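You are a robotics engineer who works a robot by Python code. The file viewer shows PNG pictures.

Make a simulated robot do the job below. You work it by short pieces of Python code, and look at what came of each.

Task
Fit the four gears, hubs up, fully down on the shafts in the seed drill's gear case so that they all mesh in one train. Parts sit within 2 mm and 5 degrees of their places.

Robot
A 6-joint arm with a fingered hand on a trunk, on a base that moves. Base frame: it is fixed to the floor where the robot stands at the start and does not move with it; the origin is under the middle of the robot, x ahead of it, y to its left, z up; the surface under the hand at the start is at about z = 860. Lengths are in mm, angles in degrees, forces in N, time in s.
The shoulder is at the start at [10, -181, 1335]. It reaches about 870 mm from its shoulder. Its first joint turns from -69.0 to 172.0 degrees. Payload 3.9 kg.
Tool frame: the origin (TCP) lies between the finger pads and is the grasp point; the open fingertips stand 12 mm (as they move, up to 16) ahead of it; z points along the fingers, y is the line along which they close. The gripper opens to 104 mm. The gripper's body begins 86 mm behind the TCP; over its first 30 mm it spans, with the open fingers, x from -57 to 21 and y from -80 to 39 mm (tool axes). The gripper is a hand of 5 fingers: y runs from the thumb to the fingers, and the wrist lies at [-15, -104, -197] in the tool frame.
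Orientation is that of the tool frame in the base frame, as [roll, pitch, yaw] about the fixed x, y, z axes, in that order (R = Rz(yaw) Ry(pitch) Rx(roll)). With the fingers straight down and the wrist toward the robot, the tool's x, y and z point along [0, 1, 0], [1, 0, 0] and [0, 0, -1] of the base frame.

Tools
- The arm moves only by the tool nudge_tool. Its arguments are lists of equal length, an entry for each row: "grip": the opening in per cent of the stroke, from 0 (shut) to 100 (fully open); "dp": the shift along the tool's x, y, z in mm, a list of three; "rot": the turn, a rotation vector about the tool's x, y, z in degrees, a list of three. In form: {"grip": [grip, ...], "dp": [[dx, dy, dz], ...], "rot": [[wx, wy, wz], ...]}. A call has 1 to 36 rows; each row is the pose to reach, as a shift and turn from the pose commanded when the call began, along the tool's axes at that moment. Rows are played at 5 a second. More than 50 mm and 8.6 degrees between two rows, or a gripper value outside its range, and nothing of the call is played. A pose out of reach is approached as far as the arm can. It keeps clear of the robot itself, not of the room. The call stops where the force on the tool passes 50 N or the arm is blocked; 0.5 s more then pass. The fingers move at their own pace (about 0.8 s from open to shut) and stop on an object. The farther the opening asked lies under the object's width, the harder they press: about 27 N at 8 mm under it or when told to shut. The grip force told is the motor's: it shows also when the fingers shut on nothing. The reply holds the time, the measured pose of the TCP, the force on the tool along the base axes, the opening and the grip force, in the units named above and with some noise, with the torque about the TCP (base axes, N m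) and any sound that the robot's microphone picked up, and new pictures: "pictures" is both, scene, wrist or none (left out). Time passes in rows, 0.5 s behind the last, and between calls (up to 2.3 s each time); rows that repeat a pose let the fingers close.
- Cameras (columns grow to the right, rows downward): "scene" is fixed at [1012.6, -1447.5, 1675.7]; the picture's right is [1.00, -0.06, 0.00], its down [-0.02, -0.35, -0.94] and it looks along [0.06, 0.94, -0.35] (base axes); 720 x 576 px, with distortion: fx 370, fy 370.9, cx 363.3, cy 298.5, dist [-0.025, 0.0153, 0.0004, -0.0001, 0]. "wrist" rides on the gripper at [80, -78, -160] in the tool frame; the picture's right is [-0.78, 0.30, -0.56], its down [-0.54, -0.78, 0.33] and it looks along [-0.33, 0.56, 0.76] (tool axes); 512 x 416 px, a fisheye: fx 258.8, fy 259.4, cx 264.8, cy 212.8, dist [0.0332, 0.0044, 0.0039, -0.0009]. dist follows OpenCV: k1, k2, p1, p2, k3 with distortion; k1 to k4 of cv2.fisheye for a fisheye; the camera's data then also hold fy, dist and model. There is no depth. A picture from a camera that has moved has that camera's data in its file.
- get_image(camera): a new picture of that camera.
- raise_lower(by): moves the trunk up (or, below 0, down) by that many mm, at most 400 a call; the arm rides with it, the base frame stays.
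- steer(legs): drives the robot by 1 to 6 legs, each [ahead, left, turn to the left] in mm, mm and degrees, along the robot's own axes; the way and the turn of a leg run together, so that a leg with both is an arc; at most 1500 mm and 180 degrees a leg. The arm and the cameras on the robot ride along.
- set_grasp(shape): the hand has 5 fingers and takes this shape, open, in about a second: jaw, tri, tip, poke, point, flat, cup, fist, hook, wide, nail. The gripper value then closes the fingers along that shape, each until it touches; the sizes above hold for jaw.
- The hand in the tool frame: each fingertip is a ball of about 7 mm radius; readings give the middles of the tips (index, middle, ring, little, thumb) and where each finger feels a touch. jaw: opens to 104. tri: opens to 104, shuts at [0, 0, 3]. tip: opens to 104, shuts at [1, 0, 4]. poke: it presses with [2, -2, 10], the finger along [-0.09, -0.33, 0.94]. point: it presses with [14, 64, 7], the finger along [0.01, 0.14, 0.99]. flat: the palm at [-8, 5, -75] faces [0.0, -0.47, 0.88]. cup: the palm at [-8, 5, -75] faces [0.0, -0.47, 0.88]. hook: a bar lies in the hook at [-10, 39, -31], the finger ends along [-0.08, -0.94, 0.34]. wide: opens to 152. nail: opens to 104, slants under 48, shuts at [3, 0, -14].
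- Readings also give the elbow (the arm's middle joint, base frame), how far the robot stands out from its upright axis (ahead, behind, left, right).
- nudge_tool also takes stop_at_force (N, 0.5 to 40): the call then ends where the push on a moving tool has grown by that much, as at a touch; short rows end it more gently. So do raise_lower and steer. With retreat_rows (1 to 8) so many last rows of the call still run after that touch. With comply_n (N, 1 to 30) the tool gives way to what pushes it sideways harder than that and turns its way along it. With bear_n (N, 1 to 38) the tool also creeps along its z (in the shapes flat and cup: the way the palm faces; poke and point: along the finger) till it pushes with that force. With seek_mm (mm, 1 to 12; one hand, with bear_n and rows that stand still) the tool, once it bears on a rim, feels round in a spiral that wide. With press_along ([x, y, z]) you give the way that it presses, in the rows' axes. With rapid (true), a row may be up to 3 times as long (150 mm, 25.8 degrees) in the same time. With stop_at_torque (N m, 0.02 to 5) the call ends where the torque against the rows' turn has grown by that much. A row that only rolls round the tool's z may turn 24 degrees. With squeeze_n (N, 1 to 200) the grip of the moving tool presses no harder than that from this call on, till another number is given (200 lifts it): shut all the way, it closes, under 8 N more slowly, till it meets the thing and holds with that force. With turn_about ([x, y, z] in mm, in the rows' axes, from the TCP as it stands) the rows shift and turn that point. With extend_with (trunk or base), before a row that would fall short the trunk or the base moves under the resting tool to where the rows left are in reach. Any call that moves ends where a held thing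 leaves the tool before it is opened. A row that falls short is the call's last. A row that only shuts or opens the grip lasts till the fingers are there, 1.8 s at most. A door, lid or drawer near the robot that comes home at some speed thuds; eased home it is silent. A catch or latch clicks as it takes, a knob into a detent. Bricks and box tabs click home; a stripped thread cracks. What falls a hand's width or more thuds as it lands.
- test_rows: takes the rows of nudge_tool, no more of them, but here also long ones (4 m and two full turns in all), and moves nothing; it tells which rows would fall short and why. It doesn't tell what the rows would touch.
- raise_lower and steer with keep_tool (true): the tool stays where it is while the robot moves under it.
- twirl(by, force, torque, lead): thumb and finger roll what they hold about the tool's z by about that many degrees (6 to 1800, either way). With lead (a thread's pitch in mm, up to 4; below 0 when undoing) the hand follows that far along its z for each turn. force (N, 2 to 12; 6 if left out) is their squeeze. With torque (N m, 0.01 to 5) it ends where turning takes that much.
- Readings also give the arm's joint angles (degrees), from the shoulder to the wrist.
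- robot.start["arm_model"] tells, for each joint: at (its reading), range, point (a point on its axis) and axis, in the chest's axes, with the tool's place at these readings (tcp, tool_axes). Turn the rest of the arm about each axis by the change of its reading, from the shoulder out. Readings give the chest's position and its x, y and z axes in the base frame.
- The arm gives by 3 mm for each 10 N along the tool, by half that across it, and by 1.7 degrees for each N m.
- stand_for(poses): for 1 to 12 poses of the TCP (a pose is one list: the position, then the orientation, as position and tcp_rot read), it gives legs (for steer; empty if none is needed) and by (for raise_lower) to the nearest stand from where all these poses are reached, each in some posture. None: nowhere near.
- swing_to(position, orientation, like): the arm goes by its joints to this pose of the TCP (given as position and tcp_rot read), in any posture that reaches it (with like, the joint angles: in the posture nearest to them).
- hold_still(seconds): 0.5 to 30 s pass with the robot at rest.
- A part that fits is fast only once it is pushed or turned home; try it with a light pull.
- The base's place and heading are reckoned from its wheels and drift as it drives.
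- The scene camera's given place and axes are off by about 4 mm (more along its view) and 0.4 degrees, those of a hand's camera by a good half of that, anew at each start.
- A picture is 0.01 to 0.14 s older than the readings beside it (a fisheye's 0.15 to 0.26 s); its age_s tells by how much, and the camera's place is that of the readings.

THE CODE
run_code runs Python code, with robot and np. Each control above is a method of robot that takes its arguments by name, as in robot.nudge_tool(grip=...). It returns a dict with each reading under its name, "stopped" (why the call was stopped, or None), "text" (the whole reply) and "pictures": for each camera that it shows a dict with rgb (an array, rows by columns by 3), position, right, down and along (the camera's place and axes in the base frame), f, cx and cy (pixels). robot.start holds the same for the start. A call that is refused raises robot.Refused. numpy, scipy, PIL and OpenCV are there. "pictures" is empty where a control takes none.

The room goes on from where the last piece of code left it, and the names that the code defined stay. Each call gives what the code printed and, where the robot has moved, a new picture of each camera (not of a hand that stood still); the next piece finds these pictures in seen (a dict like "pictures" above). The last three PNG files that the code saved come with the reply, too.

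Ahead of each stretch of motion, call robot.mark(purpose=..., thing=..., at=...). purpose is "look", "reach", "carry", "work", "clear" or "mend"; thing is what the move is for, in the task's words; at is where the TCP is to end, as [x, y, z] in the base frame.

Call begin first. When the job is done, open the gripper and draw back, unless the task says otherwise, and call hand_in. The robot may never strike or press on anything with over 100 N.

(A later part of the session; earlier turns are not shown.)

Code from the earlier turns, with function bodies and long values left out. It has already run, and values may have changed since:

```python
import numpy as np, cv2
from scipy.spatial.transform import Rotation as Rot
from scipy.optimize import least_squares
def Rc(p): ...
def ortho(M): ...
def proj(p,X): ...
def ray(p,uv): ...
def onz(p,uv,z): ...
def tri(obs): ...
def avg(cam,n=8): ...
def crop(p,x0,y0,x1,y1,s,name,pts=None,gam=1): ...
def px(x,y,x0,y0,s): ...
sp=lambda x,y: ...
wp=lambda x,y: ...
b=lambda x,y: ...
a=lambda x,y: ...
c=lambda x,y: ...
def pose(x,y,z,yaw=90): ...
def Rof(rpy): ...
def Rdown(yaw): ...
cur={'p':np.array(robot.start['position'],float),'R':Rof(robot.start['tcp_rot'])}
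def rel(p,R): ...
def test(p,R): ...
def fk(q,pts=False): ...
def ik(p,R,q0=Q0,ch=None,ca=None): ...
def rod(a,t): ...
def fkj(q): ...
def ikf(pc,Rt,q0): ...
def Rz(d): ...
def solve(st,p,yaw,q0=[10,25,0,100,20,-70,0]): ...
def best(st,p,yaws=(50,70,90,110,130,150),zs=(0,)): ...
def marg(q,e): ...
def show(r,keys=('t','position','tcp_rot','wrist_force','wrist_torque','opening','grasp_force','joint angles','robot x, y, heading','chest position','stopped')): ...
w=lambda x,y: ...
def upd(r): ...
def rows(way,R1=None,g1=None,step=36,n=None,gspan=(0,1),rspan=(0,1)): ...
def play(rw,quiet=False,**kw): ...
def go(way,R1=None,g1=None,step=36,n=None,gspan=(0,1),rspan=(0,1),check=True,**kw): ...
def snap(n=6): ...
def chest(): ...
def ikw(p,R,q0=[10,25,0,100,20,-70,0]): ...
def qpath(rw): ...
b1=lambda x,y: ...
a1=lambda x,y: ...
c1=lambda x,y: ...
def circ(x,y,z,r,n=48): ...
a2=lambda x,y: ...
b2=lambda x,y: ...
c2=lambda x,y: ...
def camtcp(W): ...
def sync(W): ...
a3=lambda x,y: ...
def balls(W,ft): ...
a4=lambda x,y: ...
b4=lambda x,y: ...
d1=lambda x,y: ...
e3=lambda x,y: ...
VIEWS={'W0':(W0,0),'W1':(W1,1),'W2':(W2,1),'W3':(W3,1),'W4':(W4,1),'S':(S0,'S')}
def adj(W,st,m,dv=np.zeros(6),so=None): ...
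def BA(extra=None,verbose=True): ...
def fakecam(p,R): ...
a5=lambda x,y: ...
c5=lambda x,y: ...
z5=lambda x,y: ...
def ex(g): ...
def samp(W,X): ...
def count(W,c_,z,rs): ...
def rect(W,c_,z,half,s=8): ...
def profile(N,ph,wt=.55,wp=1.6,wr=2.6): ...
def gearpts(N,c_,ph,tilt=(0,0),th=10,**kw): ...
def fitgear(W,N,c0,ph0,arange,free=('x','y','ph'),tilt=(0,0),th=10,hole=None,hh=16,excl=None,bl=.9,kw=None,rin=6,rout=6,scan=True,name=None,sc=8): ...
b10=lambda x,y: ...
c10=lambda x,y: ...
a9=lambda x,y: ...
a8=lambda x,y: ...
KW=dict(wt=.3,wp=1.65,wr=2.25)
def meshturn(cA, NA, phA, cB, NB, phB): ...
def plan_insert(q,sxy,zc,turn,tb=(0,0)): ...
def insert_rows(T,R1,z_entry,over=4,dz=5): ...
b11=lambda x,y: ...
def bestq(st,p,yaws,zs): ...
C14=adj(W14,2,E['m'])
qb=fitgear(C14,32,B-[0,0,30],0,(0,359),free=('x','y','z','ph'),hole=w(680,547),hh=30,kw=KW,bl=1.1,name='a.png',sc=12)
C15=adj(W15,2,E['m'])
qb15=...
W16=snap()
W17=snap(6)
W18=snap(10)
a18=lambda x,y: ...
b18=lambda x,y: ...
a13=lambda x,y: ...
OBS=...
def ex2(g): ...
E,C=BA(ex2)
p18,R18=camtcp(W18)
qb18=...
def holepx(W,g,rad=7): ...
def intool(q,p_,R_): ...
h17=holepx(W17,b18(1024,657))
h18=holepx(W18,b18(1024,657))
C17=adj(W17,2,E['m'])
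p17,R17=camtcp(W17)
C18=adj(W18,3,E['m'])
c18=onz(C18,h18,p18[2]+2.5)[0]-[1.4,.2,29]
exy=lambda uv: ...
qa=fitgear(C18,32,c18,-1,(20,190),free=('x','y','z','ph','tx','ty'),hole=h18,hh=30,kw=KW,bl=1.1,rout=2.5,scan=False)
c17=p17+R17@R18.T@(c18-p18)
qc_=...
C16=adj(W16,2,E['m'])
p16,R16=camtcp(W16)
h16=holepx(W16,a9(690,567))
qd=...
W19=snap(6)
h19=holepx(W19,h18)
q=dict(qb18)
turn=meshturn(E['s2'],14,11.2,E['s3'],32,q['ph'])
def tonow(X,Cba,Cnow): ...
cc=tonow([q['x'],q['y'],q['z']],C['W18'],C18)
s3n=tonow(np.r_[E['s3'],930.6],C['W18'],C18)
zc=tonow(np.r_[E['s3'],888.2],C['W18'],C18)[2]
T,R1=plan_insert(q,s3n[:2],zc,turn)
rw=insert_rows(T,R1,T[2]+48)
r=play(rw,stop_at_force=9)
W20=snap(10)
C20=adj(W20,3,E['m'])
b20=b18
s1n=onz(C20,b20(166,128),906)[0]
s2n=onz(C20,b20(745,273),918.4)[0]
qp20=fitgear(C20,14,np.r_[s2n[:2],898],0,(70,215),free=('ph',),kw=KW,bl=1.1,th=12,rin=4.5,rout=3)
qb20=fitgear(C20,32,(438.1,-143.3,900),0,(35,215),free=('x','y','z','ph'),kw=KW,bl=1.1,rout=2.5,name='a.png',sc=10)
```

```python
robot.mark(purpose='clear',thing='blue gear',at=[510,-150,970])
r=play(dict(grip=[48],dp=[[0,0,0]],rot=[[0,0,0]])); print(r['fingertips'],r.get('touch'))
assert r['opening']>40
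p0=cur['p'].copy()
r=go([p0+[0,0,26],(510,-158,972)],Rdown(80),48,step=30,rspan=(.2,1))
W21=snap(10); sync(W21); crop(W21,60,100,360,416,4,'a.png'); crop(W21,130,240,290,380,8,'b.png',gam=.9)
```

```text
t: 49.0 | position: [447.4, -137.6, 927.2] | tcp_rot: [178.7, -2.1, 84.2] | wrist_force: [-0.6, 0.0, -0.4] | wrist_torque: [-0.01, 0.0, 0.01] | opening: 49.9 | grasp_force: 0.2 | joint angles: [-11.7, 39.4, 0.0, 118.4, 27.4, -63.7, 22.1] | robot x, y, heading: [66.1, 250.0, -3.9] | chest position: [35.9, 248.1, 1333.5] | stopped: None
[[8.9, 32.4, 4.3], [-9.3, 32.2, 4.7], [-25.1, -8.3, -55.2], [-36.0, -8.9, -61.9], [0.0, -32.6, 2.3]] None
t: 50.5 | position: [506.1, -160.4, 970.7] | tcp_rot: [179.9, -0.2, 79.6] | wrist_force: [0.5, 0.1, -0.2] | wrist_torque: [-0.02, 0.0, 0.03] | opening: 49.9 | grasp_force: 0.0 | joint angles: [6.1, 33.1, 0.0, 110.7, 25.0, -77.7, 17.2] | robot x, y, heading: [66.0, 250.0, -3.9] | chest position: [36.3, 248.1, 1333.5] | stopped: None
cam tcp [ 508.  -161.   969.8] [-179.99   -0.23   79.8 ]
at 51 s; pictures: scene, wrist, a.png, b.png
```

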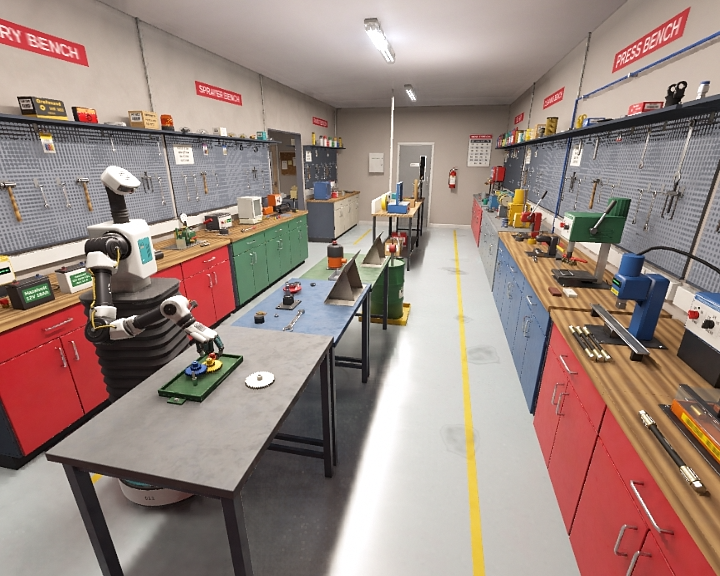

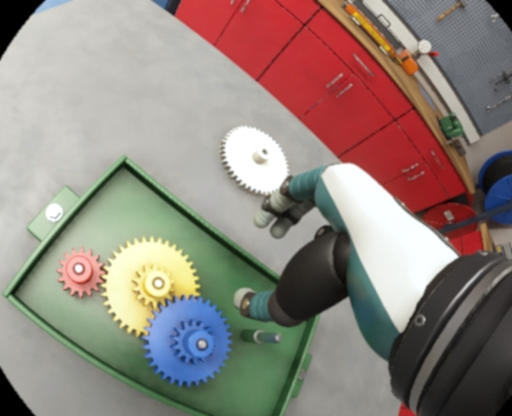

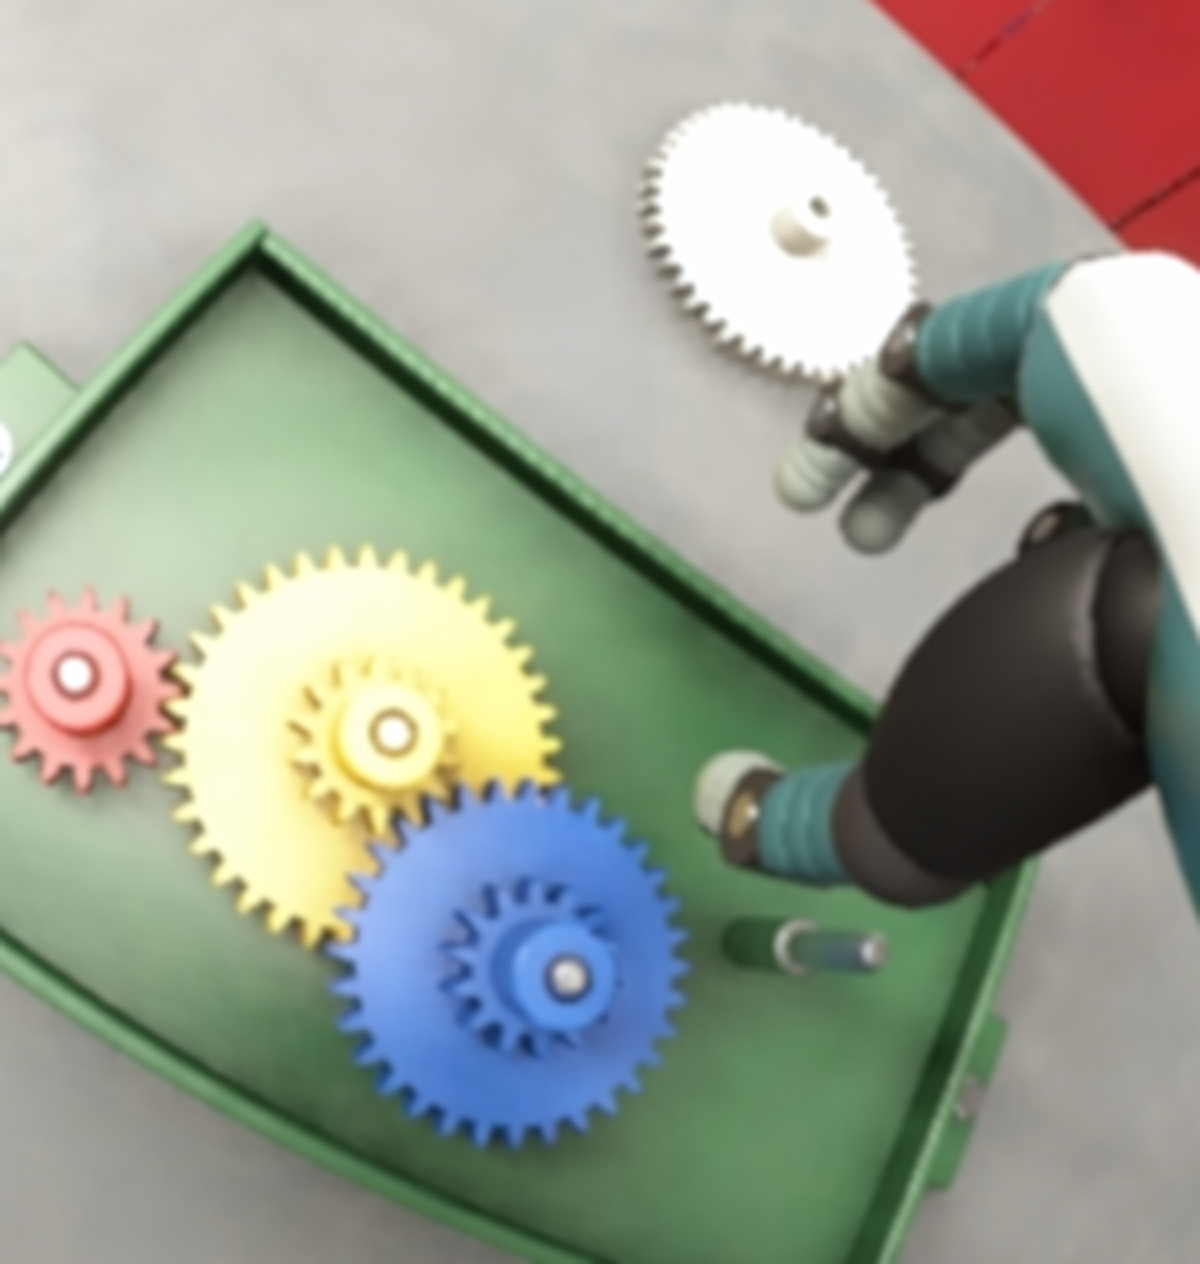

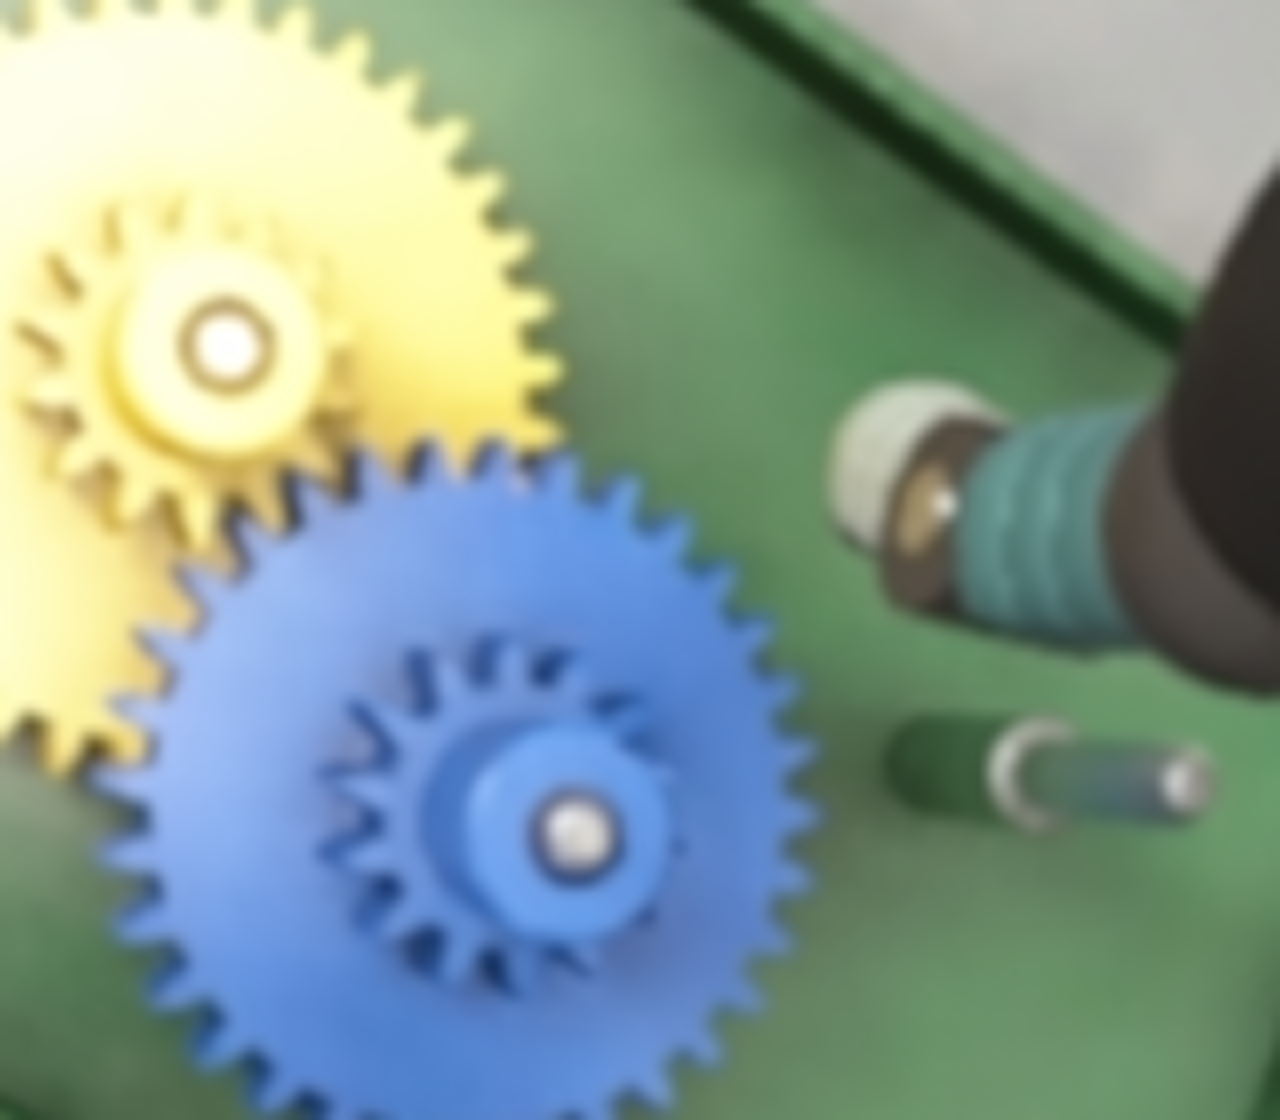

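```python
b21=lambda x,y:px(x,y,130,240,8)
VIEWS['W21']=(W21,3); VIEWS['W20']=(W20,3)
OBS+=[('W21','s1.t',a18(74,675)),('W21','s2.t',b21(227,346)),('W21','s3.t',b21(578,835)),('W21','s4.t',b21(1186,783)),('W21','s4.c',b21(1043,775)),('W21','white',a18(819,206)),('W21','c3',a18(260,217)),('W21','tA',a18(24,339)),('W20','s1.t',b18(166,128)),('W20','s2.t',b18(745,273))]
E,C=BA(ex2)
qb21=fitgear(C['W21'],32,np.r_[E['s3'],898.3],0,(80,355),free=('x','y','z','ph'),kw=KW,bl=1.1,name='a.png')
qy21=fitgear(C['W21'],36,np.r_[E['s2'],886],0,(-70,75),free=('x','y','z','ph'),kw=KW,bl=1.1)
qbp=fitgear(C['W21'],14,(qb21['x'],qb21['y'],qb21['z']+12),0,(-40,230),free=('ph',),kw=KW,bl=1.1,th=12,rin=4.5,rout=3,name='b.png',sc=14)
# relative phase from the table views
for Cx,qq,ar in ((C14,qb,(90,290)),(C15,qb15,(70,200))):
    o=fitgear(Cx,14,(qq['x'],qq['y'],qq['z']+12),0,ar,free=('ph',),kw=KW,bl=1.1,th=12,rin=4.5,rout=3); print('wheel',qq['ph'],'pinion',o['ph'],'-> candidates',sorted(np.round((o['ph']-qq['ph']+qb21['ph']+11.25*np.arange(16))%(360/14),1)))
C21=adj(W21,3,E['m']); WH=tonow(E['white'],C['W21'],C21); print(WH,onz(C21,a18(819,206),886.6))
for yw in (70,80): print(ikw(WH-[0,0,3],Rdown(yw)))
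```

```text
m [-1.01  1.14 -1.09 -0.07  0.11 -0.04] [1.3 1.1 1.6 0.1 0.1 0.1]
ms [ 4.81 -2.21  0.74 -0.43 -0.03 -0.25] [6.2 5.5 5.5 0.2 0.2 0.2]
('st', 0) [ 0.7  2.5 -0.1] [1.1 1.9 0.2]
('st', 3) [-1.1 -2.2  0.3] [0.8 0.9 0.1]
s1 [466.7 -36.8] [1.  0.9]
s2 [ 477.2 -101.1] [1. 1.]
s3 [ 439.2 -144.6] [1. 1.]
s4 [ 456.9 -215.2] [1.1 1.1]
s1.t [906.6] [2.1]
s2.t [918.8] [2.1]
s3.t [930.9] [2.1]
s4.t [930.6] [2.1]
s1.c [876.1] [2.2]
s2.c [876.1] [2.2]
s3.c [888.9] [2.2]
s4.c [900.9] [2.1]
c1 [ 509.5 -311.2  885.4] [1.5 1.4 2.2]
c2 [ 341.2 -264.8  885.5] [1.3 1.3 2.2]
c3 [591.9 -26.7 885.4] [1.2 1.1 2.1]
white [ 693.1 -184.   887. ] [1.3 1.3 2.1]
blue [832.6  57.8 898.6] [1.8 1.3 2.2]
yel [551.8 162.4 898.7] [1.1 0.9 2.1]
red [348.1  71.5 886.9] [1.  0.9 2.2]
tA [542.8  17.3 863.7] [1.1 1.  2.2]
tB [485.3  33.8 863.3] [1.  1.  2.2]
redh [350.5  69.7 886.9] [0.9 0.8 2.2]
[('W0', 's4.c', [-0.0, -0.9]), ('W4', 'yel', [-0.7, -0.4]), ('W5', 'tA', [-0.7, 0.1]), ('W10', 'white', [0.0, 0.7]), ('W10', 'c2', [-1.0, 0.3]), ('W13', 'c3', [-0.8, 0.4])]
{'x': 438.97, 'y': -145.28, 'z': 898.21, 'ph': 10.22, 'tx': 0.0, 'ty': 0.0, 'wt': 0.3, 'wp': 1.65, 'wr': 2.25, 'bl': 1.1, 'th': 10.0} rms 10.1
{'x': 477.55, 'y': -101.43, 'z': 886.26, 'ph': 8.61, 'tx': 0.0, 'ty': 0.0, 'wt': 0.3, 'wp': 1.65, 'wr': 2.25, 'bl': 1.1, 'th': 10.0} rms 6.3
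{'x': 438.97, 'y': -145.28, 'z': 910.21, 'ph': 14.52, 'tx': 0.0, 'ty': 0.0, 'wt': 0.3, 'wp': 1.65, 'wr': 2.25, 'bl': 1.1, 'th': 12.0} rms 9.1
{'x': 833.41, 'y': 63.23, 'z': 880.93, 'ph': -0.17, 'tx': 0.0, 'ty': 0.0, 'wt': 0.3, 'wp': 1.65, 'wr': 2.25, 'bl': 1.1, 'th': 12.0} rms 8.8
wheel 1.7085374935910165 pinion -0.17483484655409567 -> candidates [np.float64(0.3), np.float64(1.9), np.float64(3.5), np.float64(5.1), np.float64(6.7), np.float64(8.3), np.float64(9.9), np.float64(11.6), np.float64(13.2), np.float64(14.8), np.float64(16.4), np.float64(18.0), np.float64(19.6), np.float64(21.2), np.float64(22.8), np.float64(24.4)]
{'x': 832.45, 'y': 62.08, 'z': 879.34, 'ph': -0.19, 'tx': 0.0, 'ty': 0.0, 'wt': 0.3, 'wp': 1.65, 'wr': 2.25, 'bl': 1.1, 'th': 12.0} rms 19.8
wheel 1.7619806836631937 pinion -0.19161420771105778 -> candidates [np.float64(0.2), np.float64(1.8), np.float64(3.4), np.float64(5.1), np.float64(6.7), np.float64(8.3), np.float64(9.9), np.float64(11.5), np.float64(13.1), np.float64(14.7), np.float64(16.3), np.float64(17.9), np.float64(19.5), np.float64(21.1), np.float64(22.7), np.float64(24.3)]
[ 691.58775469 -186.00437995  887.3373013 ] [[ 692.21352889 -186.70934017  886.6       ]]
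(array([ 47.95839139,  13.11700408,   0.        ,  34.82499778,   4.61148251, -46.71268503,   6.99886433]), np.float64(0.32128529409600254))
(array([ 49.59992658,  14.88780552,   0.        ,  33.18280161,  15.06886836, -47.05081637,  -8.91721899]), np.float64(0.49998583062098456))
at 51 s; pictures: a.png, b.png
```

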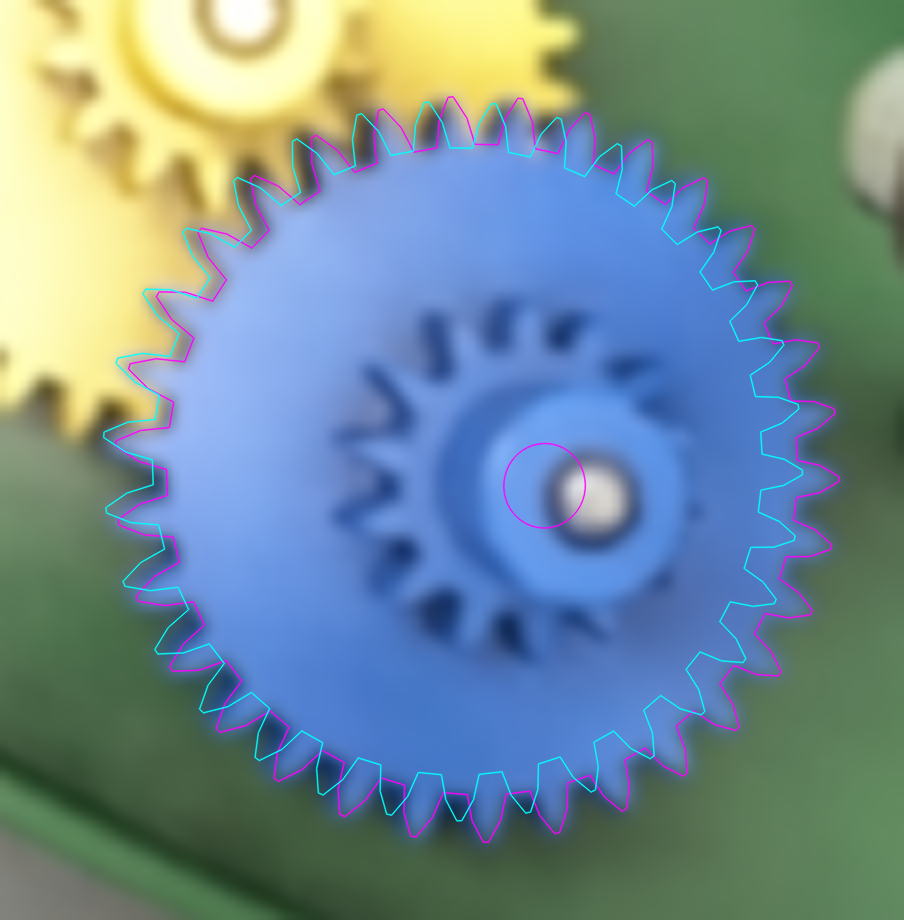

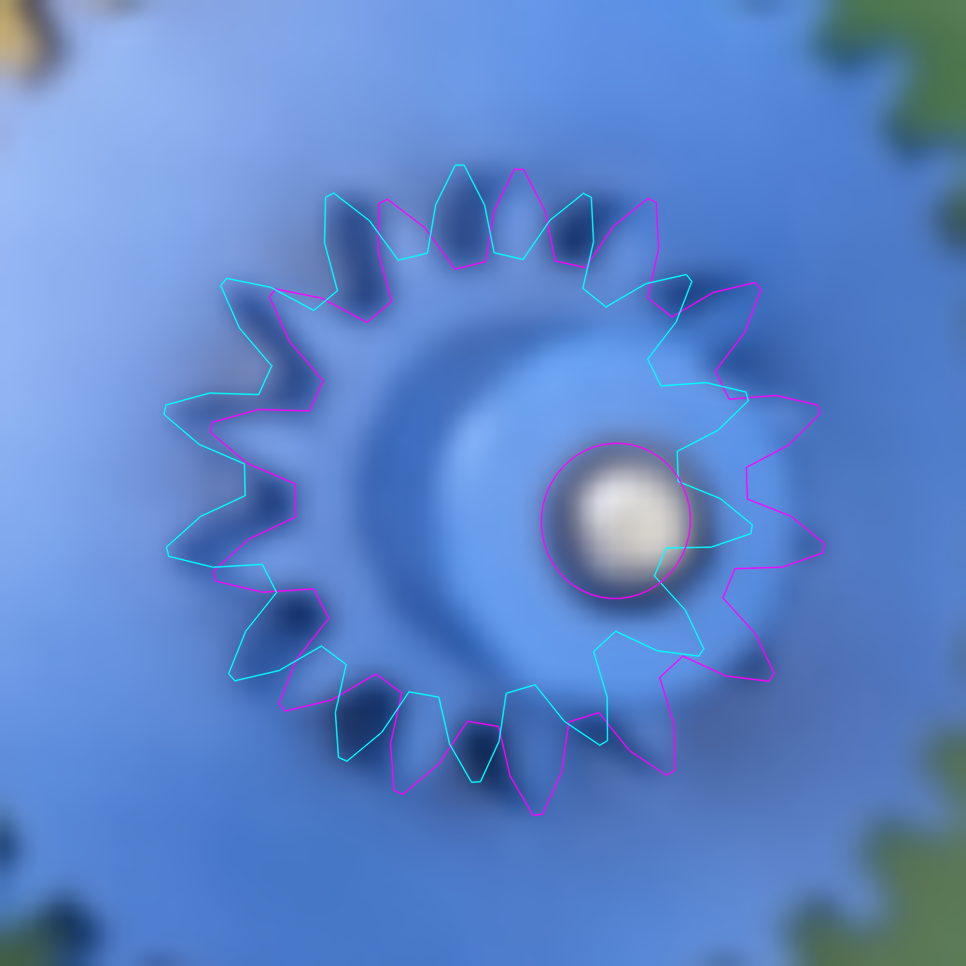

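```python
RW=Rdown(74); WG=np.array([692.0,-186.3,885.0])-RW[:,1]*.3
robot.mark(purpose='reach',thing='white gear',at=WG.tolist())
r=go([WG+[-45,7,55],WG+[0,0,22],WG],RW,48,step=34)
W22=snap(); sync(W22); print(cur['p']-WG); crop(W22,155,180,315,345,7,'a.png',gam=1.5)
```

```text
t: 53.6 | position: [689.7, -187.6, 884.6] | tcp_rot: [179.8, 0.2, 74.2] | wrist_force: [-0.1, -0.8, -0.8] | wrist_torque: [0.05, 0.01, 0.02] | opening: 49.9 | grasp_force: 0.1 | joint angles: [46.2, 13.9, 0.0, 38.9, 8.4, -48.7, 1.4] | robot x, y, heading: [66.0, 250.0, -3.9] | chest position: [37.7, 249.0, 1332.9] | stopped: None
cam tcp [ 689.9 -187.5  884. ] [179.8    0.15  74.06]
[-1.82979565 -1.25175414 -1.0220414 ]
at 54 s; pictures: scene, wrist, a.png
```

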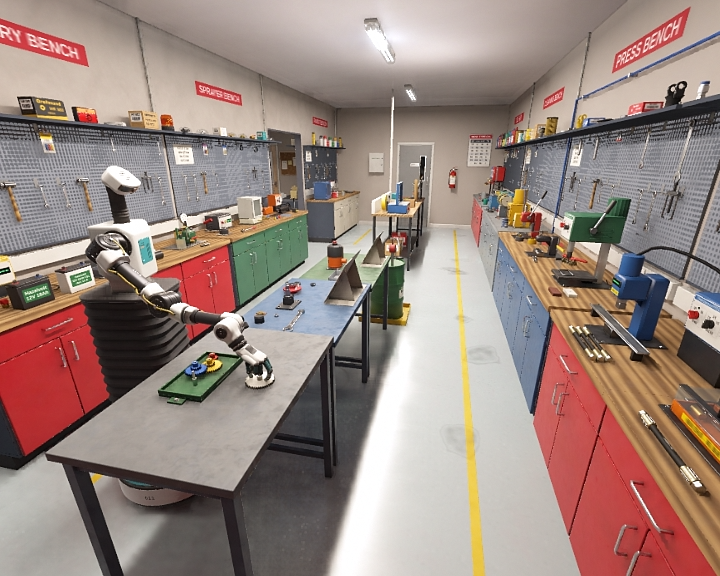

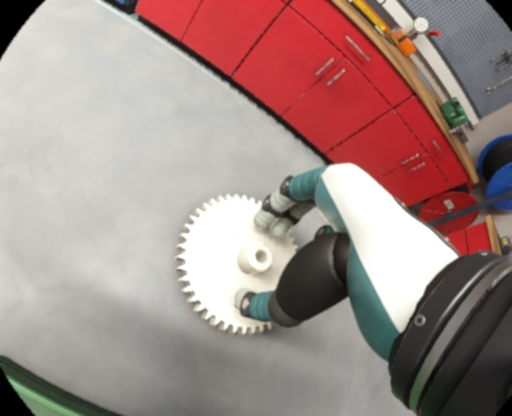

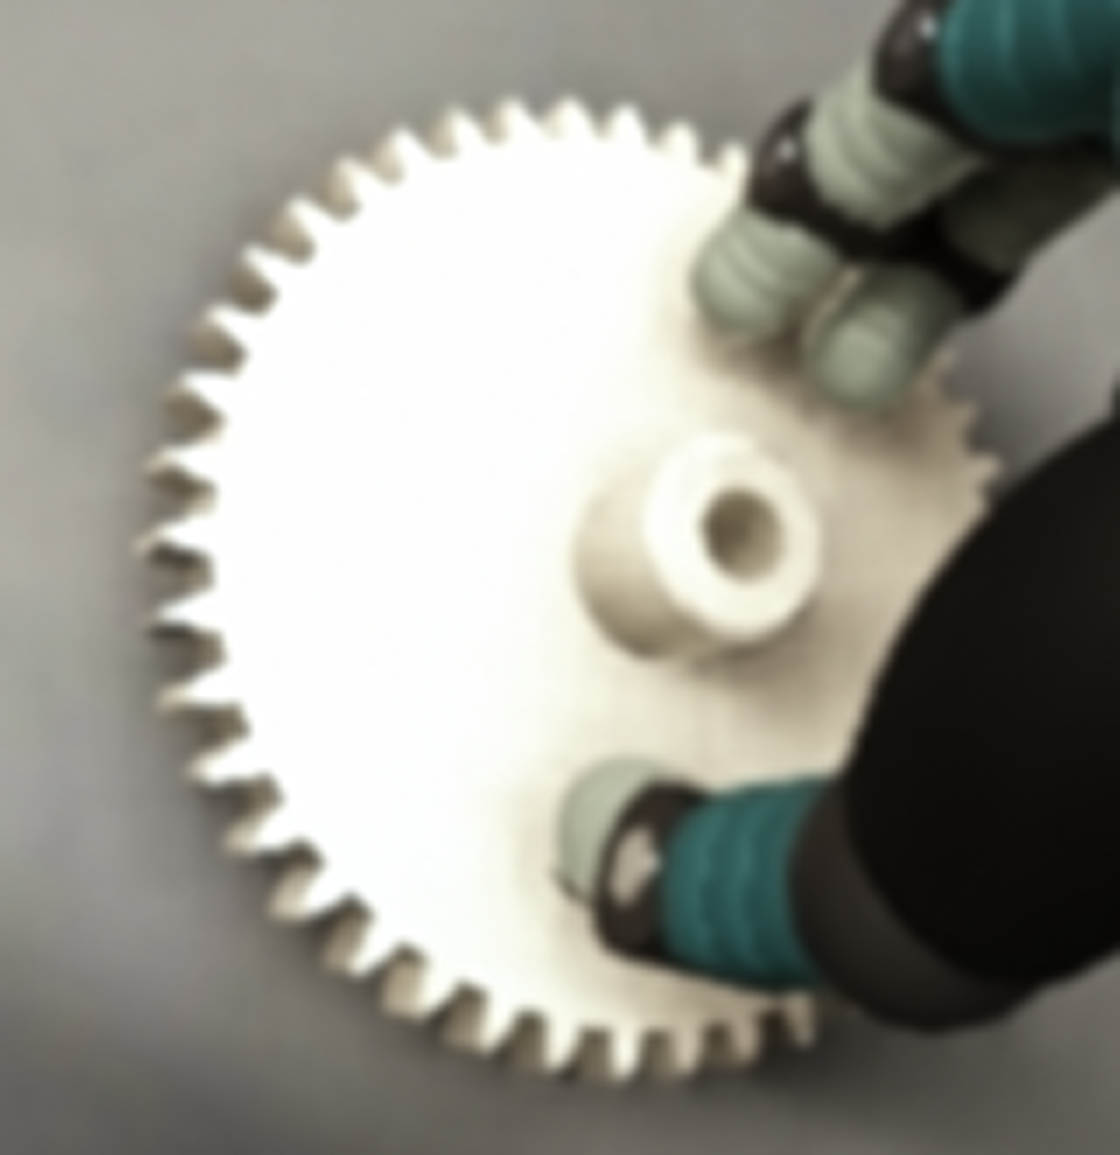

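```python
a22=lambda x,y:px(x,y,155,180,7)
C22=adj(W22,3,E['m']); p22,R22=camtcp(W22); h22=holepx(W22,a22(742,532)); print(h22,a22(742,532))
qw22=fitgear(C22,44,onz(C22,a22(742,532),886.6)[0]-[0,0,18],0,(0,155),free=('x','y','z','ph'),hole=a22(742,532),hh=18,kw=KW,bl=1.1,name='a.png',sc=7); print(intool(qw22,p22,R22))
```

```text
[260.26390116 255.58705035] (260.57142857142856, 255.57142857142856)
{'x': 690.73, 'y': -185.66, 'z': 869.15, 'ph': 2.03, 'tx': 0.0, 'ty': 0.0, 'wt': 0.3, 'wp': 1.65, 'wr': 2.25, 'bl': 1.1, 'th': 10.0} rms 10.3
(array([ 2.01,  0.27, 14.82]), array([-0.15,  0.2 ]))
at 54 s; pictures: a.png
```

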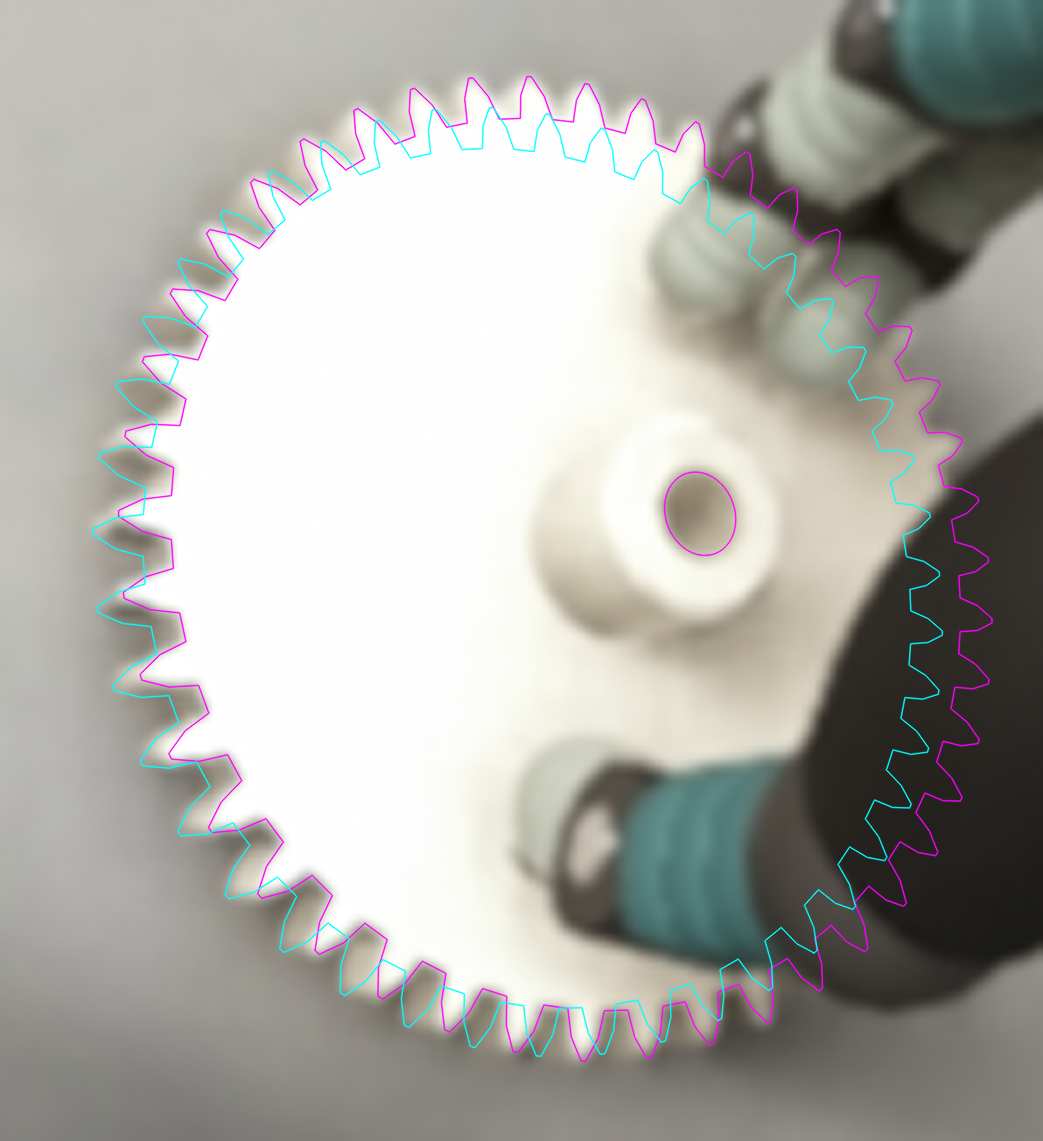

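```python
d=[2.1,0,.8]
robot.mark(purpose='reach',thing='white gear',at=(cur['p']+cur['R']@d).tolist())
r=play(dict(grip=[48,0],dp=[d,d],rot=[[0,0,0]]*2),squeeze_n=14); print(r['fingertips'],r.get('touch'))
W23=snap(); sync(W23); crop(W23,155,180,315,345,7,'a.png',gam=1.5)
C23=adj(W23,3,E['m']); p23,R23=camtcp(W23); h23=holepx(W23,(263,256)); print(h23)
qw23=fitgear(C23,44,onz(C23,h23,887)[0]-[0,0,18],2,(0,165),free=('x','y','z','ph','tx','ty'),hole=h23,hh=18,kw=KW,bl=1.1); print(intool(qw23,p23,R23))
```

```text
t: 56.5 | position: [690.8, -184.0, 884.1] | tcp_rot: [179.8, 0.2, 74.2] | wrist_force: [-0.5, -0.9, 0.9] | wrist_torque: [0.03, 0.0, 0.02] | opening: 13.8 | grasp_force: 9.8 | joint angles: [46.2, 13.6, 0.0, 39.1, 8.0, -48.7, 1.8] | robot x, y, heading: [66.0, 250.0, -3.9] | chest position: [37.9, 248.9, 1332.9] | stopped: None
[[9.2, 10.4, 3.5], [-9.2, 10.6, 3.8], [-24.8, -6.4, -64.0], [-36.0, -7.2, -69.3], [-0.3, -17.7, 2.7]] [[5.6, 7.1, 4.8], [-7.1, 6.3, 4.3], None, None, [-0.1, -13.7, 2.7]]
cam tcp [ 689.8 -184.7  883.6] [179.93   0.12  74.09]
[261.75858386 257.98827136]
{'x': 689.1, 'y': -183.97, 'z': 869.5, 'ph': 1.93, 'tx': -1.01, 'ty': -0.23, 'wt': 0.3, 'wp': 1.65, 'wr': 2.25, 'bl': 1.1, 'th': 10.0} rms 10.3
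(array([ 0.52, -0.9 , 14.07]), array([ 0.78, -0.43]))
at 57 s; pictures: scene, wrist, a.png
```

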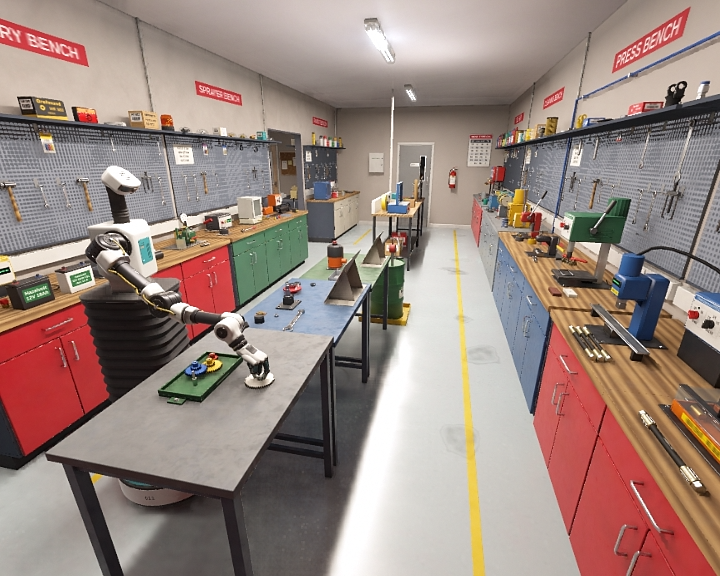

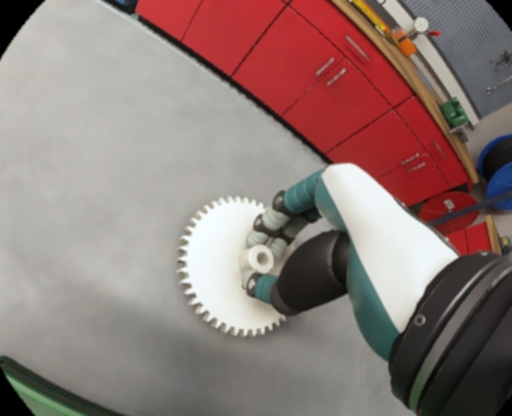

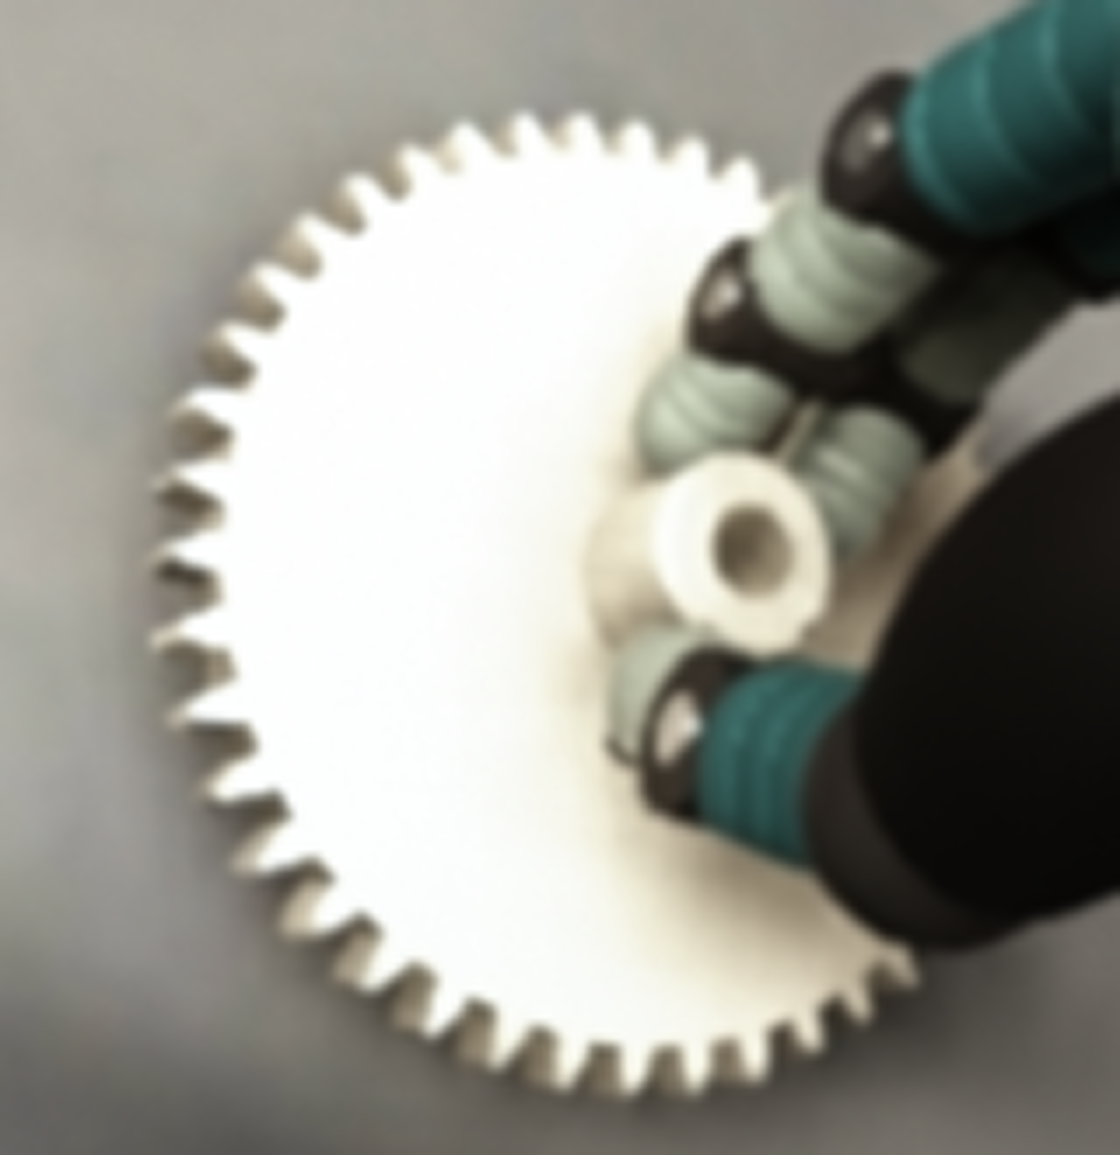

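```python
turn=meshturn(E['s3'],14,14.6,E['s4'],44,qw23['ph']+E[('st',3)][2]); print(turn)
s4n=tonow(np.r_[E['s4'],930.6],C['W21'],C21); print(s4n)
R4_=Rdown(74.09+turn); H=np.r_[s4n[:2],966]-R4_@[.3,-.5,0]
robot.mark(purpose='carry',thing='white gear',at=H.tolist())
p0=cur['p'].copy()
r=go([p0+[-1,0,20],(625,-194,950),(545,-205,966),H],R4_,0,step=34); print(r['fingertips'],r.get('touch'))
W24=snap(10); sync(W24); print(cur['p']-H); crop(W24,20,60,340,416,3,'a.png'); crop(W24,110,170,315,345,6,'b.png',gam=1.3)
```

```text
3.444535011210104
[ 455.1414167  -215.72462585  930.97210121]
t: 59.9 | position: [454.8, -216.4, 968.4] | tcp_rot: [180.0, -0.1, 77.5] | wrist_force: [-0.5, -0.2, -1.1] | wrist_torque: [0.02, -0.01, 0.0] | opening: 12.0 | grasp_force: 14.2 | joint angles: [-12.0, 57.6, 0.0, 114.2, 35.8, -59.4, 34.0] | robot x, y, heading: [66.0, 250.0, -3.9] | chest position: [36.1, 247.8, 1334.0] | stopped: None
[[8.4, 10.8, 3.2], [-9.2, 10.6, 3.8], [-25.1, -4.4, -64.1], [-37.5, -6.0, -70.9], [-0.3, -17.0, 2.9]] [[5.8, 6.8, 3.7], [-6.5, 6.6, 3.7], None, None, [-0.7, -12.2, 2.9]]
cam tcp [ 453.7 -216.5  965.4] [-179.92   -0.1    77.5 ]
[-1.85690531 -0.3245506  -0.64329975]
at 60 s; pictures: scene, wrist, a.png, b.png
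```

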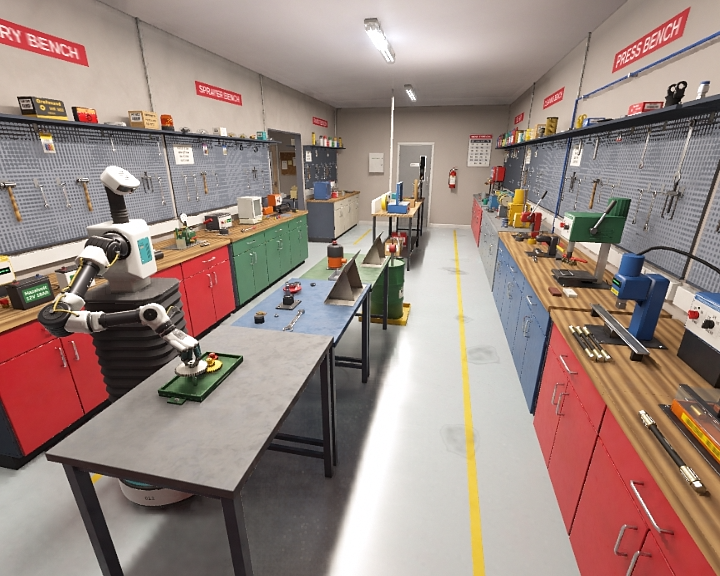

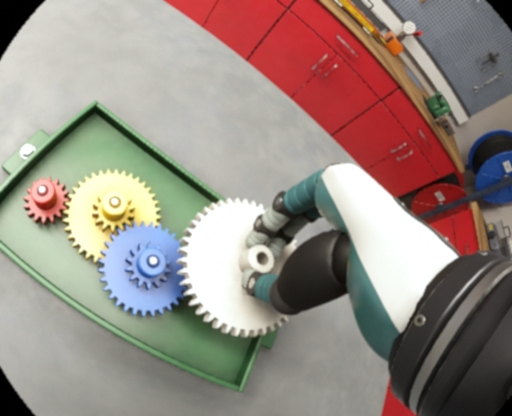

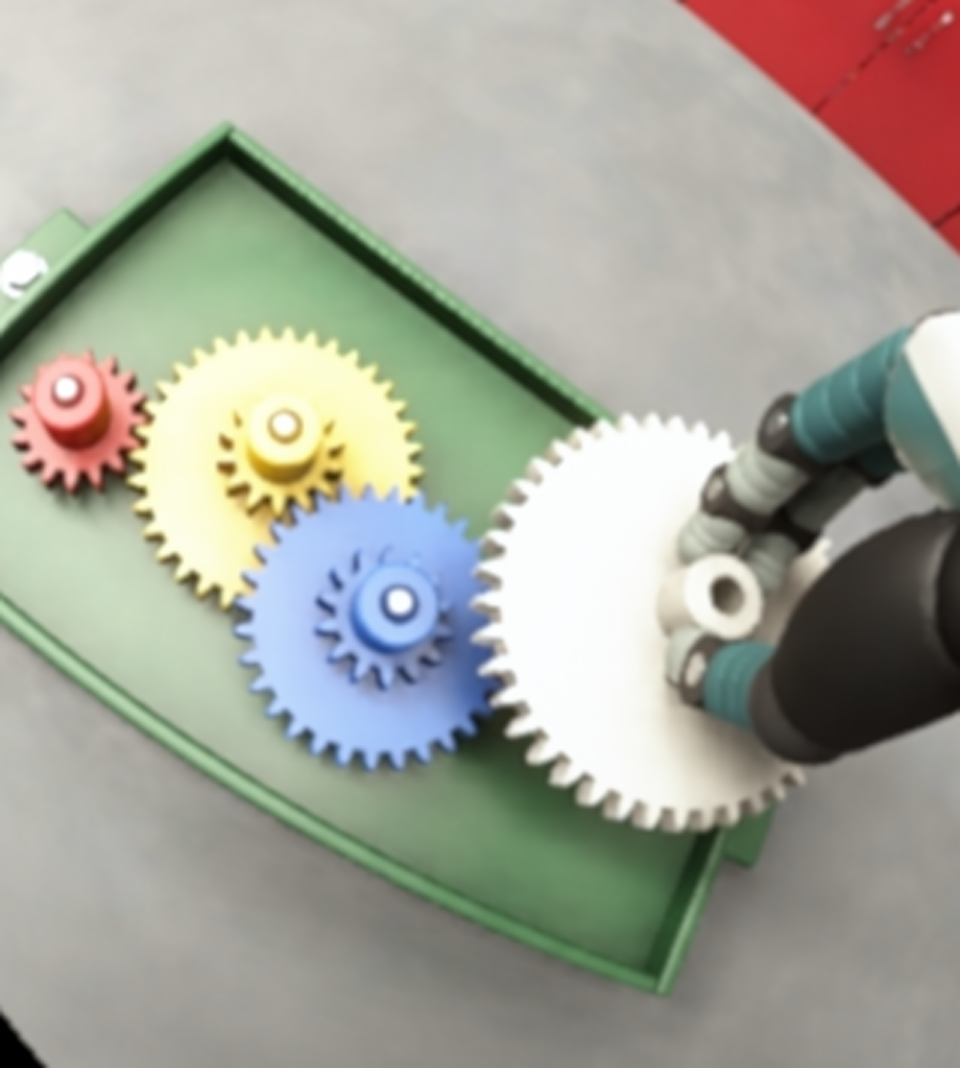

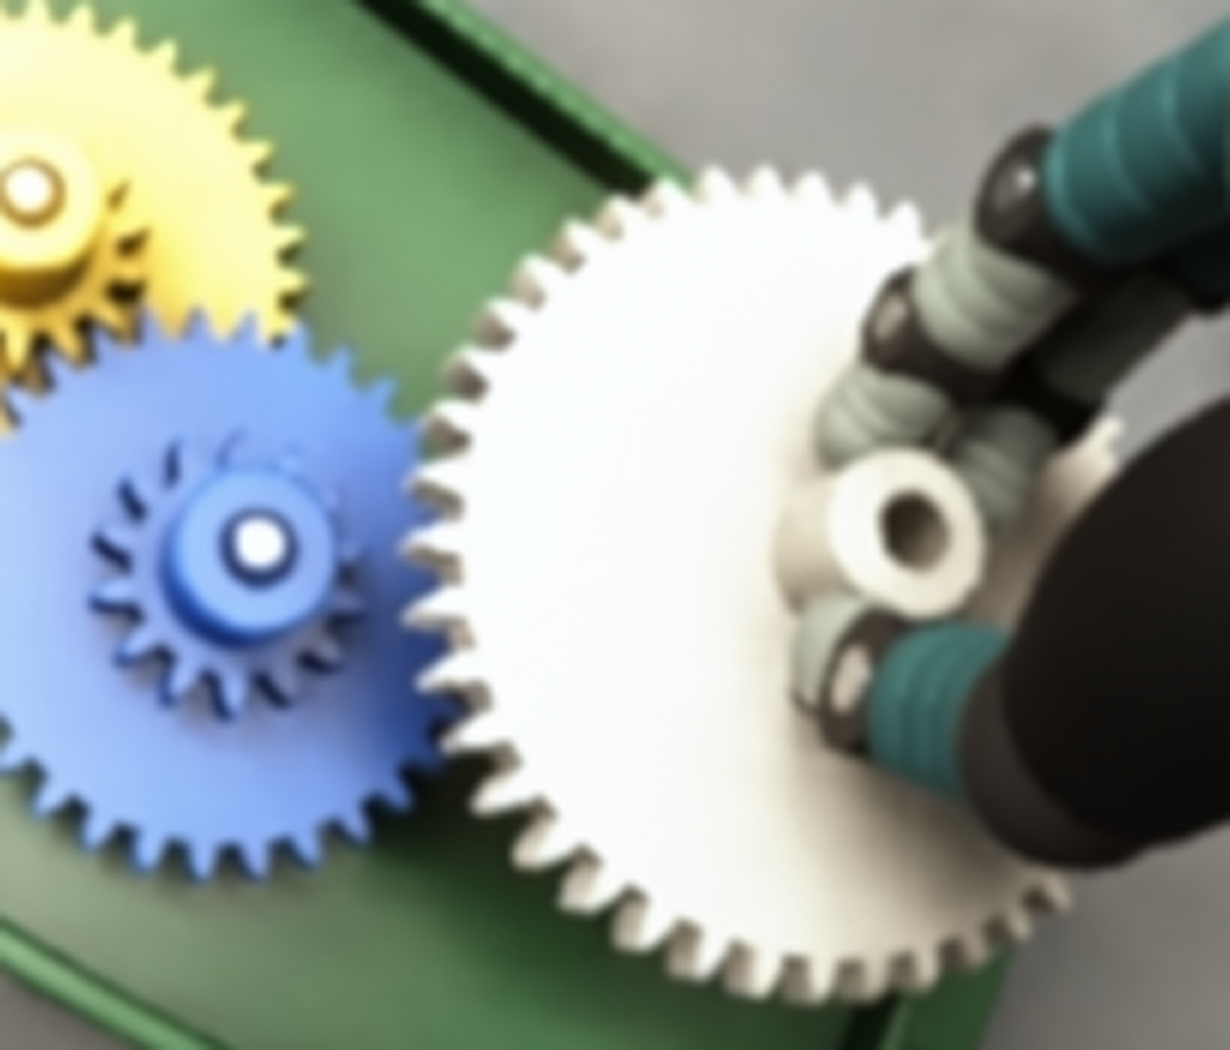

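```python
a24=lambda x,y:px(x,y,20,60,3); b24=lambda x,y:px(x,y,110,170,6)
def pt(n): return np.r_[E[n[:2]],E[n]] if '.' in n else E[n]
def pnp(W,st,obs):
    X=np.array([pt(n) for n,_ in obs]); U=np.array([u for _,u in obs]); sg=np.array([.6 if n[0] in 'ct' else .3 for n,_ in obs])[:,None]
    f=lambda d:np.r_[((proj(adj(W,st,E['m'],d,E[('st',st)]),X)-U)/sg).ravel(),d/[1,1,1,.1,.1,.1]]
    s=least_squares(f,np.zeros(6)); print(s.x.round(2),(s.fun[:-6].reshape(-1,2)*sg).round(1).tolist()); return adj(W,st,E['m'],s.x,E[('st',st)])
CB24=pnp(W24,3,[('s1.t',a24(66,389)),('s2.t',b24(29,190)),('s3.t',b24(259,545)),('c3',a24(227,120)),('tA',a24(65,208)),('c2',a24(668,995))])
C24=adj(W24,3,E['m']); p24,R24=camtcp(W24); h24=holepx(W24,b24(915,531)); print(h24,b24(915,531))
qb24=fitgear(CB24,32,np.r_[E['s3'],898.3],10,(95,235),free=('x','y','z','ph'),kw=KW,bl=1.1)
qp24=fitgear(CB24,14,np.r_[qb24['x'],qb24['y'],910.3],0,(60,290),free=('ph',),kw=KW,bl=1.1,th=12,rin=4.5,rout=3)
c0=tonow(p24+R24@[.5,-.9,14.1],C24,CB24)
qw=fitgear(CB24,44,c0,5.6,(0,180),free=('x','y','z','ph','tx','ty'),hole=h24,hh=18,kw=KW,bl=1.1,rout=3,name='a.png',sc=7)
print(c0,E['s4'],meshturn([qb24['x'],qb24['y']],14,14.6,E['s4'],44,qw['ph']),meshturn(E['s3'],14,qp24['ph'],E['s4'],44,qw['ph']))
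```

```text
[-0.3  -1.43 -0.07 -0.03  0.07  0.1 ] [[0.0, -0.0], [-0.1, -0.1], [-0.3, -0.0], [1.0, 0.2], [0.4, -0.2], [0.3, 0.4]]
[261.64584629 257.77360636] (262.08333333333337, 258.0833333333333)
{'x': 439.22, 'y': -144.56, 'z': 898.37, 'ph': 10.72, 'tx': 0.0, 'ty': 0.0, 'wt': 0.3, 'wp': 1.65, 'wr': 2.25, 'bl': 1.1, 'th': 10.0} rms 17.8
{'x': 439.22, 'y': -144.56, 'z': 910.3, 'ph': 15.45, 'tx': 0.0, 'ty': 0.0, 'wt': 0.3, 'wp': 1.65, 'wr': 2.25, 'bl': 1.1, 'th': 12.0} rms 17.3
{'x': 454.91, 'y': -215.37, 'z': 951.77, 'ph': 5.35, 'tx': -1.53, 'ty': 1.54, 'wt': 0.3, 'wp': 1.65, 'wr': 2.25, 'bl': 1.1, 'th': 10.0} rms 15.3
[ 455.54458159 -215.10522941  951.69788206] [ 456.86875248 -215.18856019] 0.3148788581178524 0.07337700138110102
at 60 s; pictures: a.png
```

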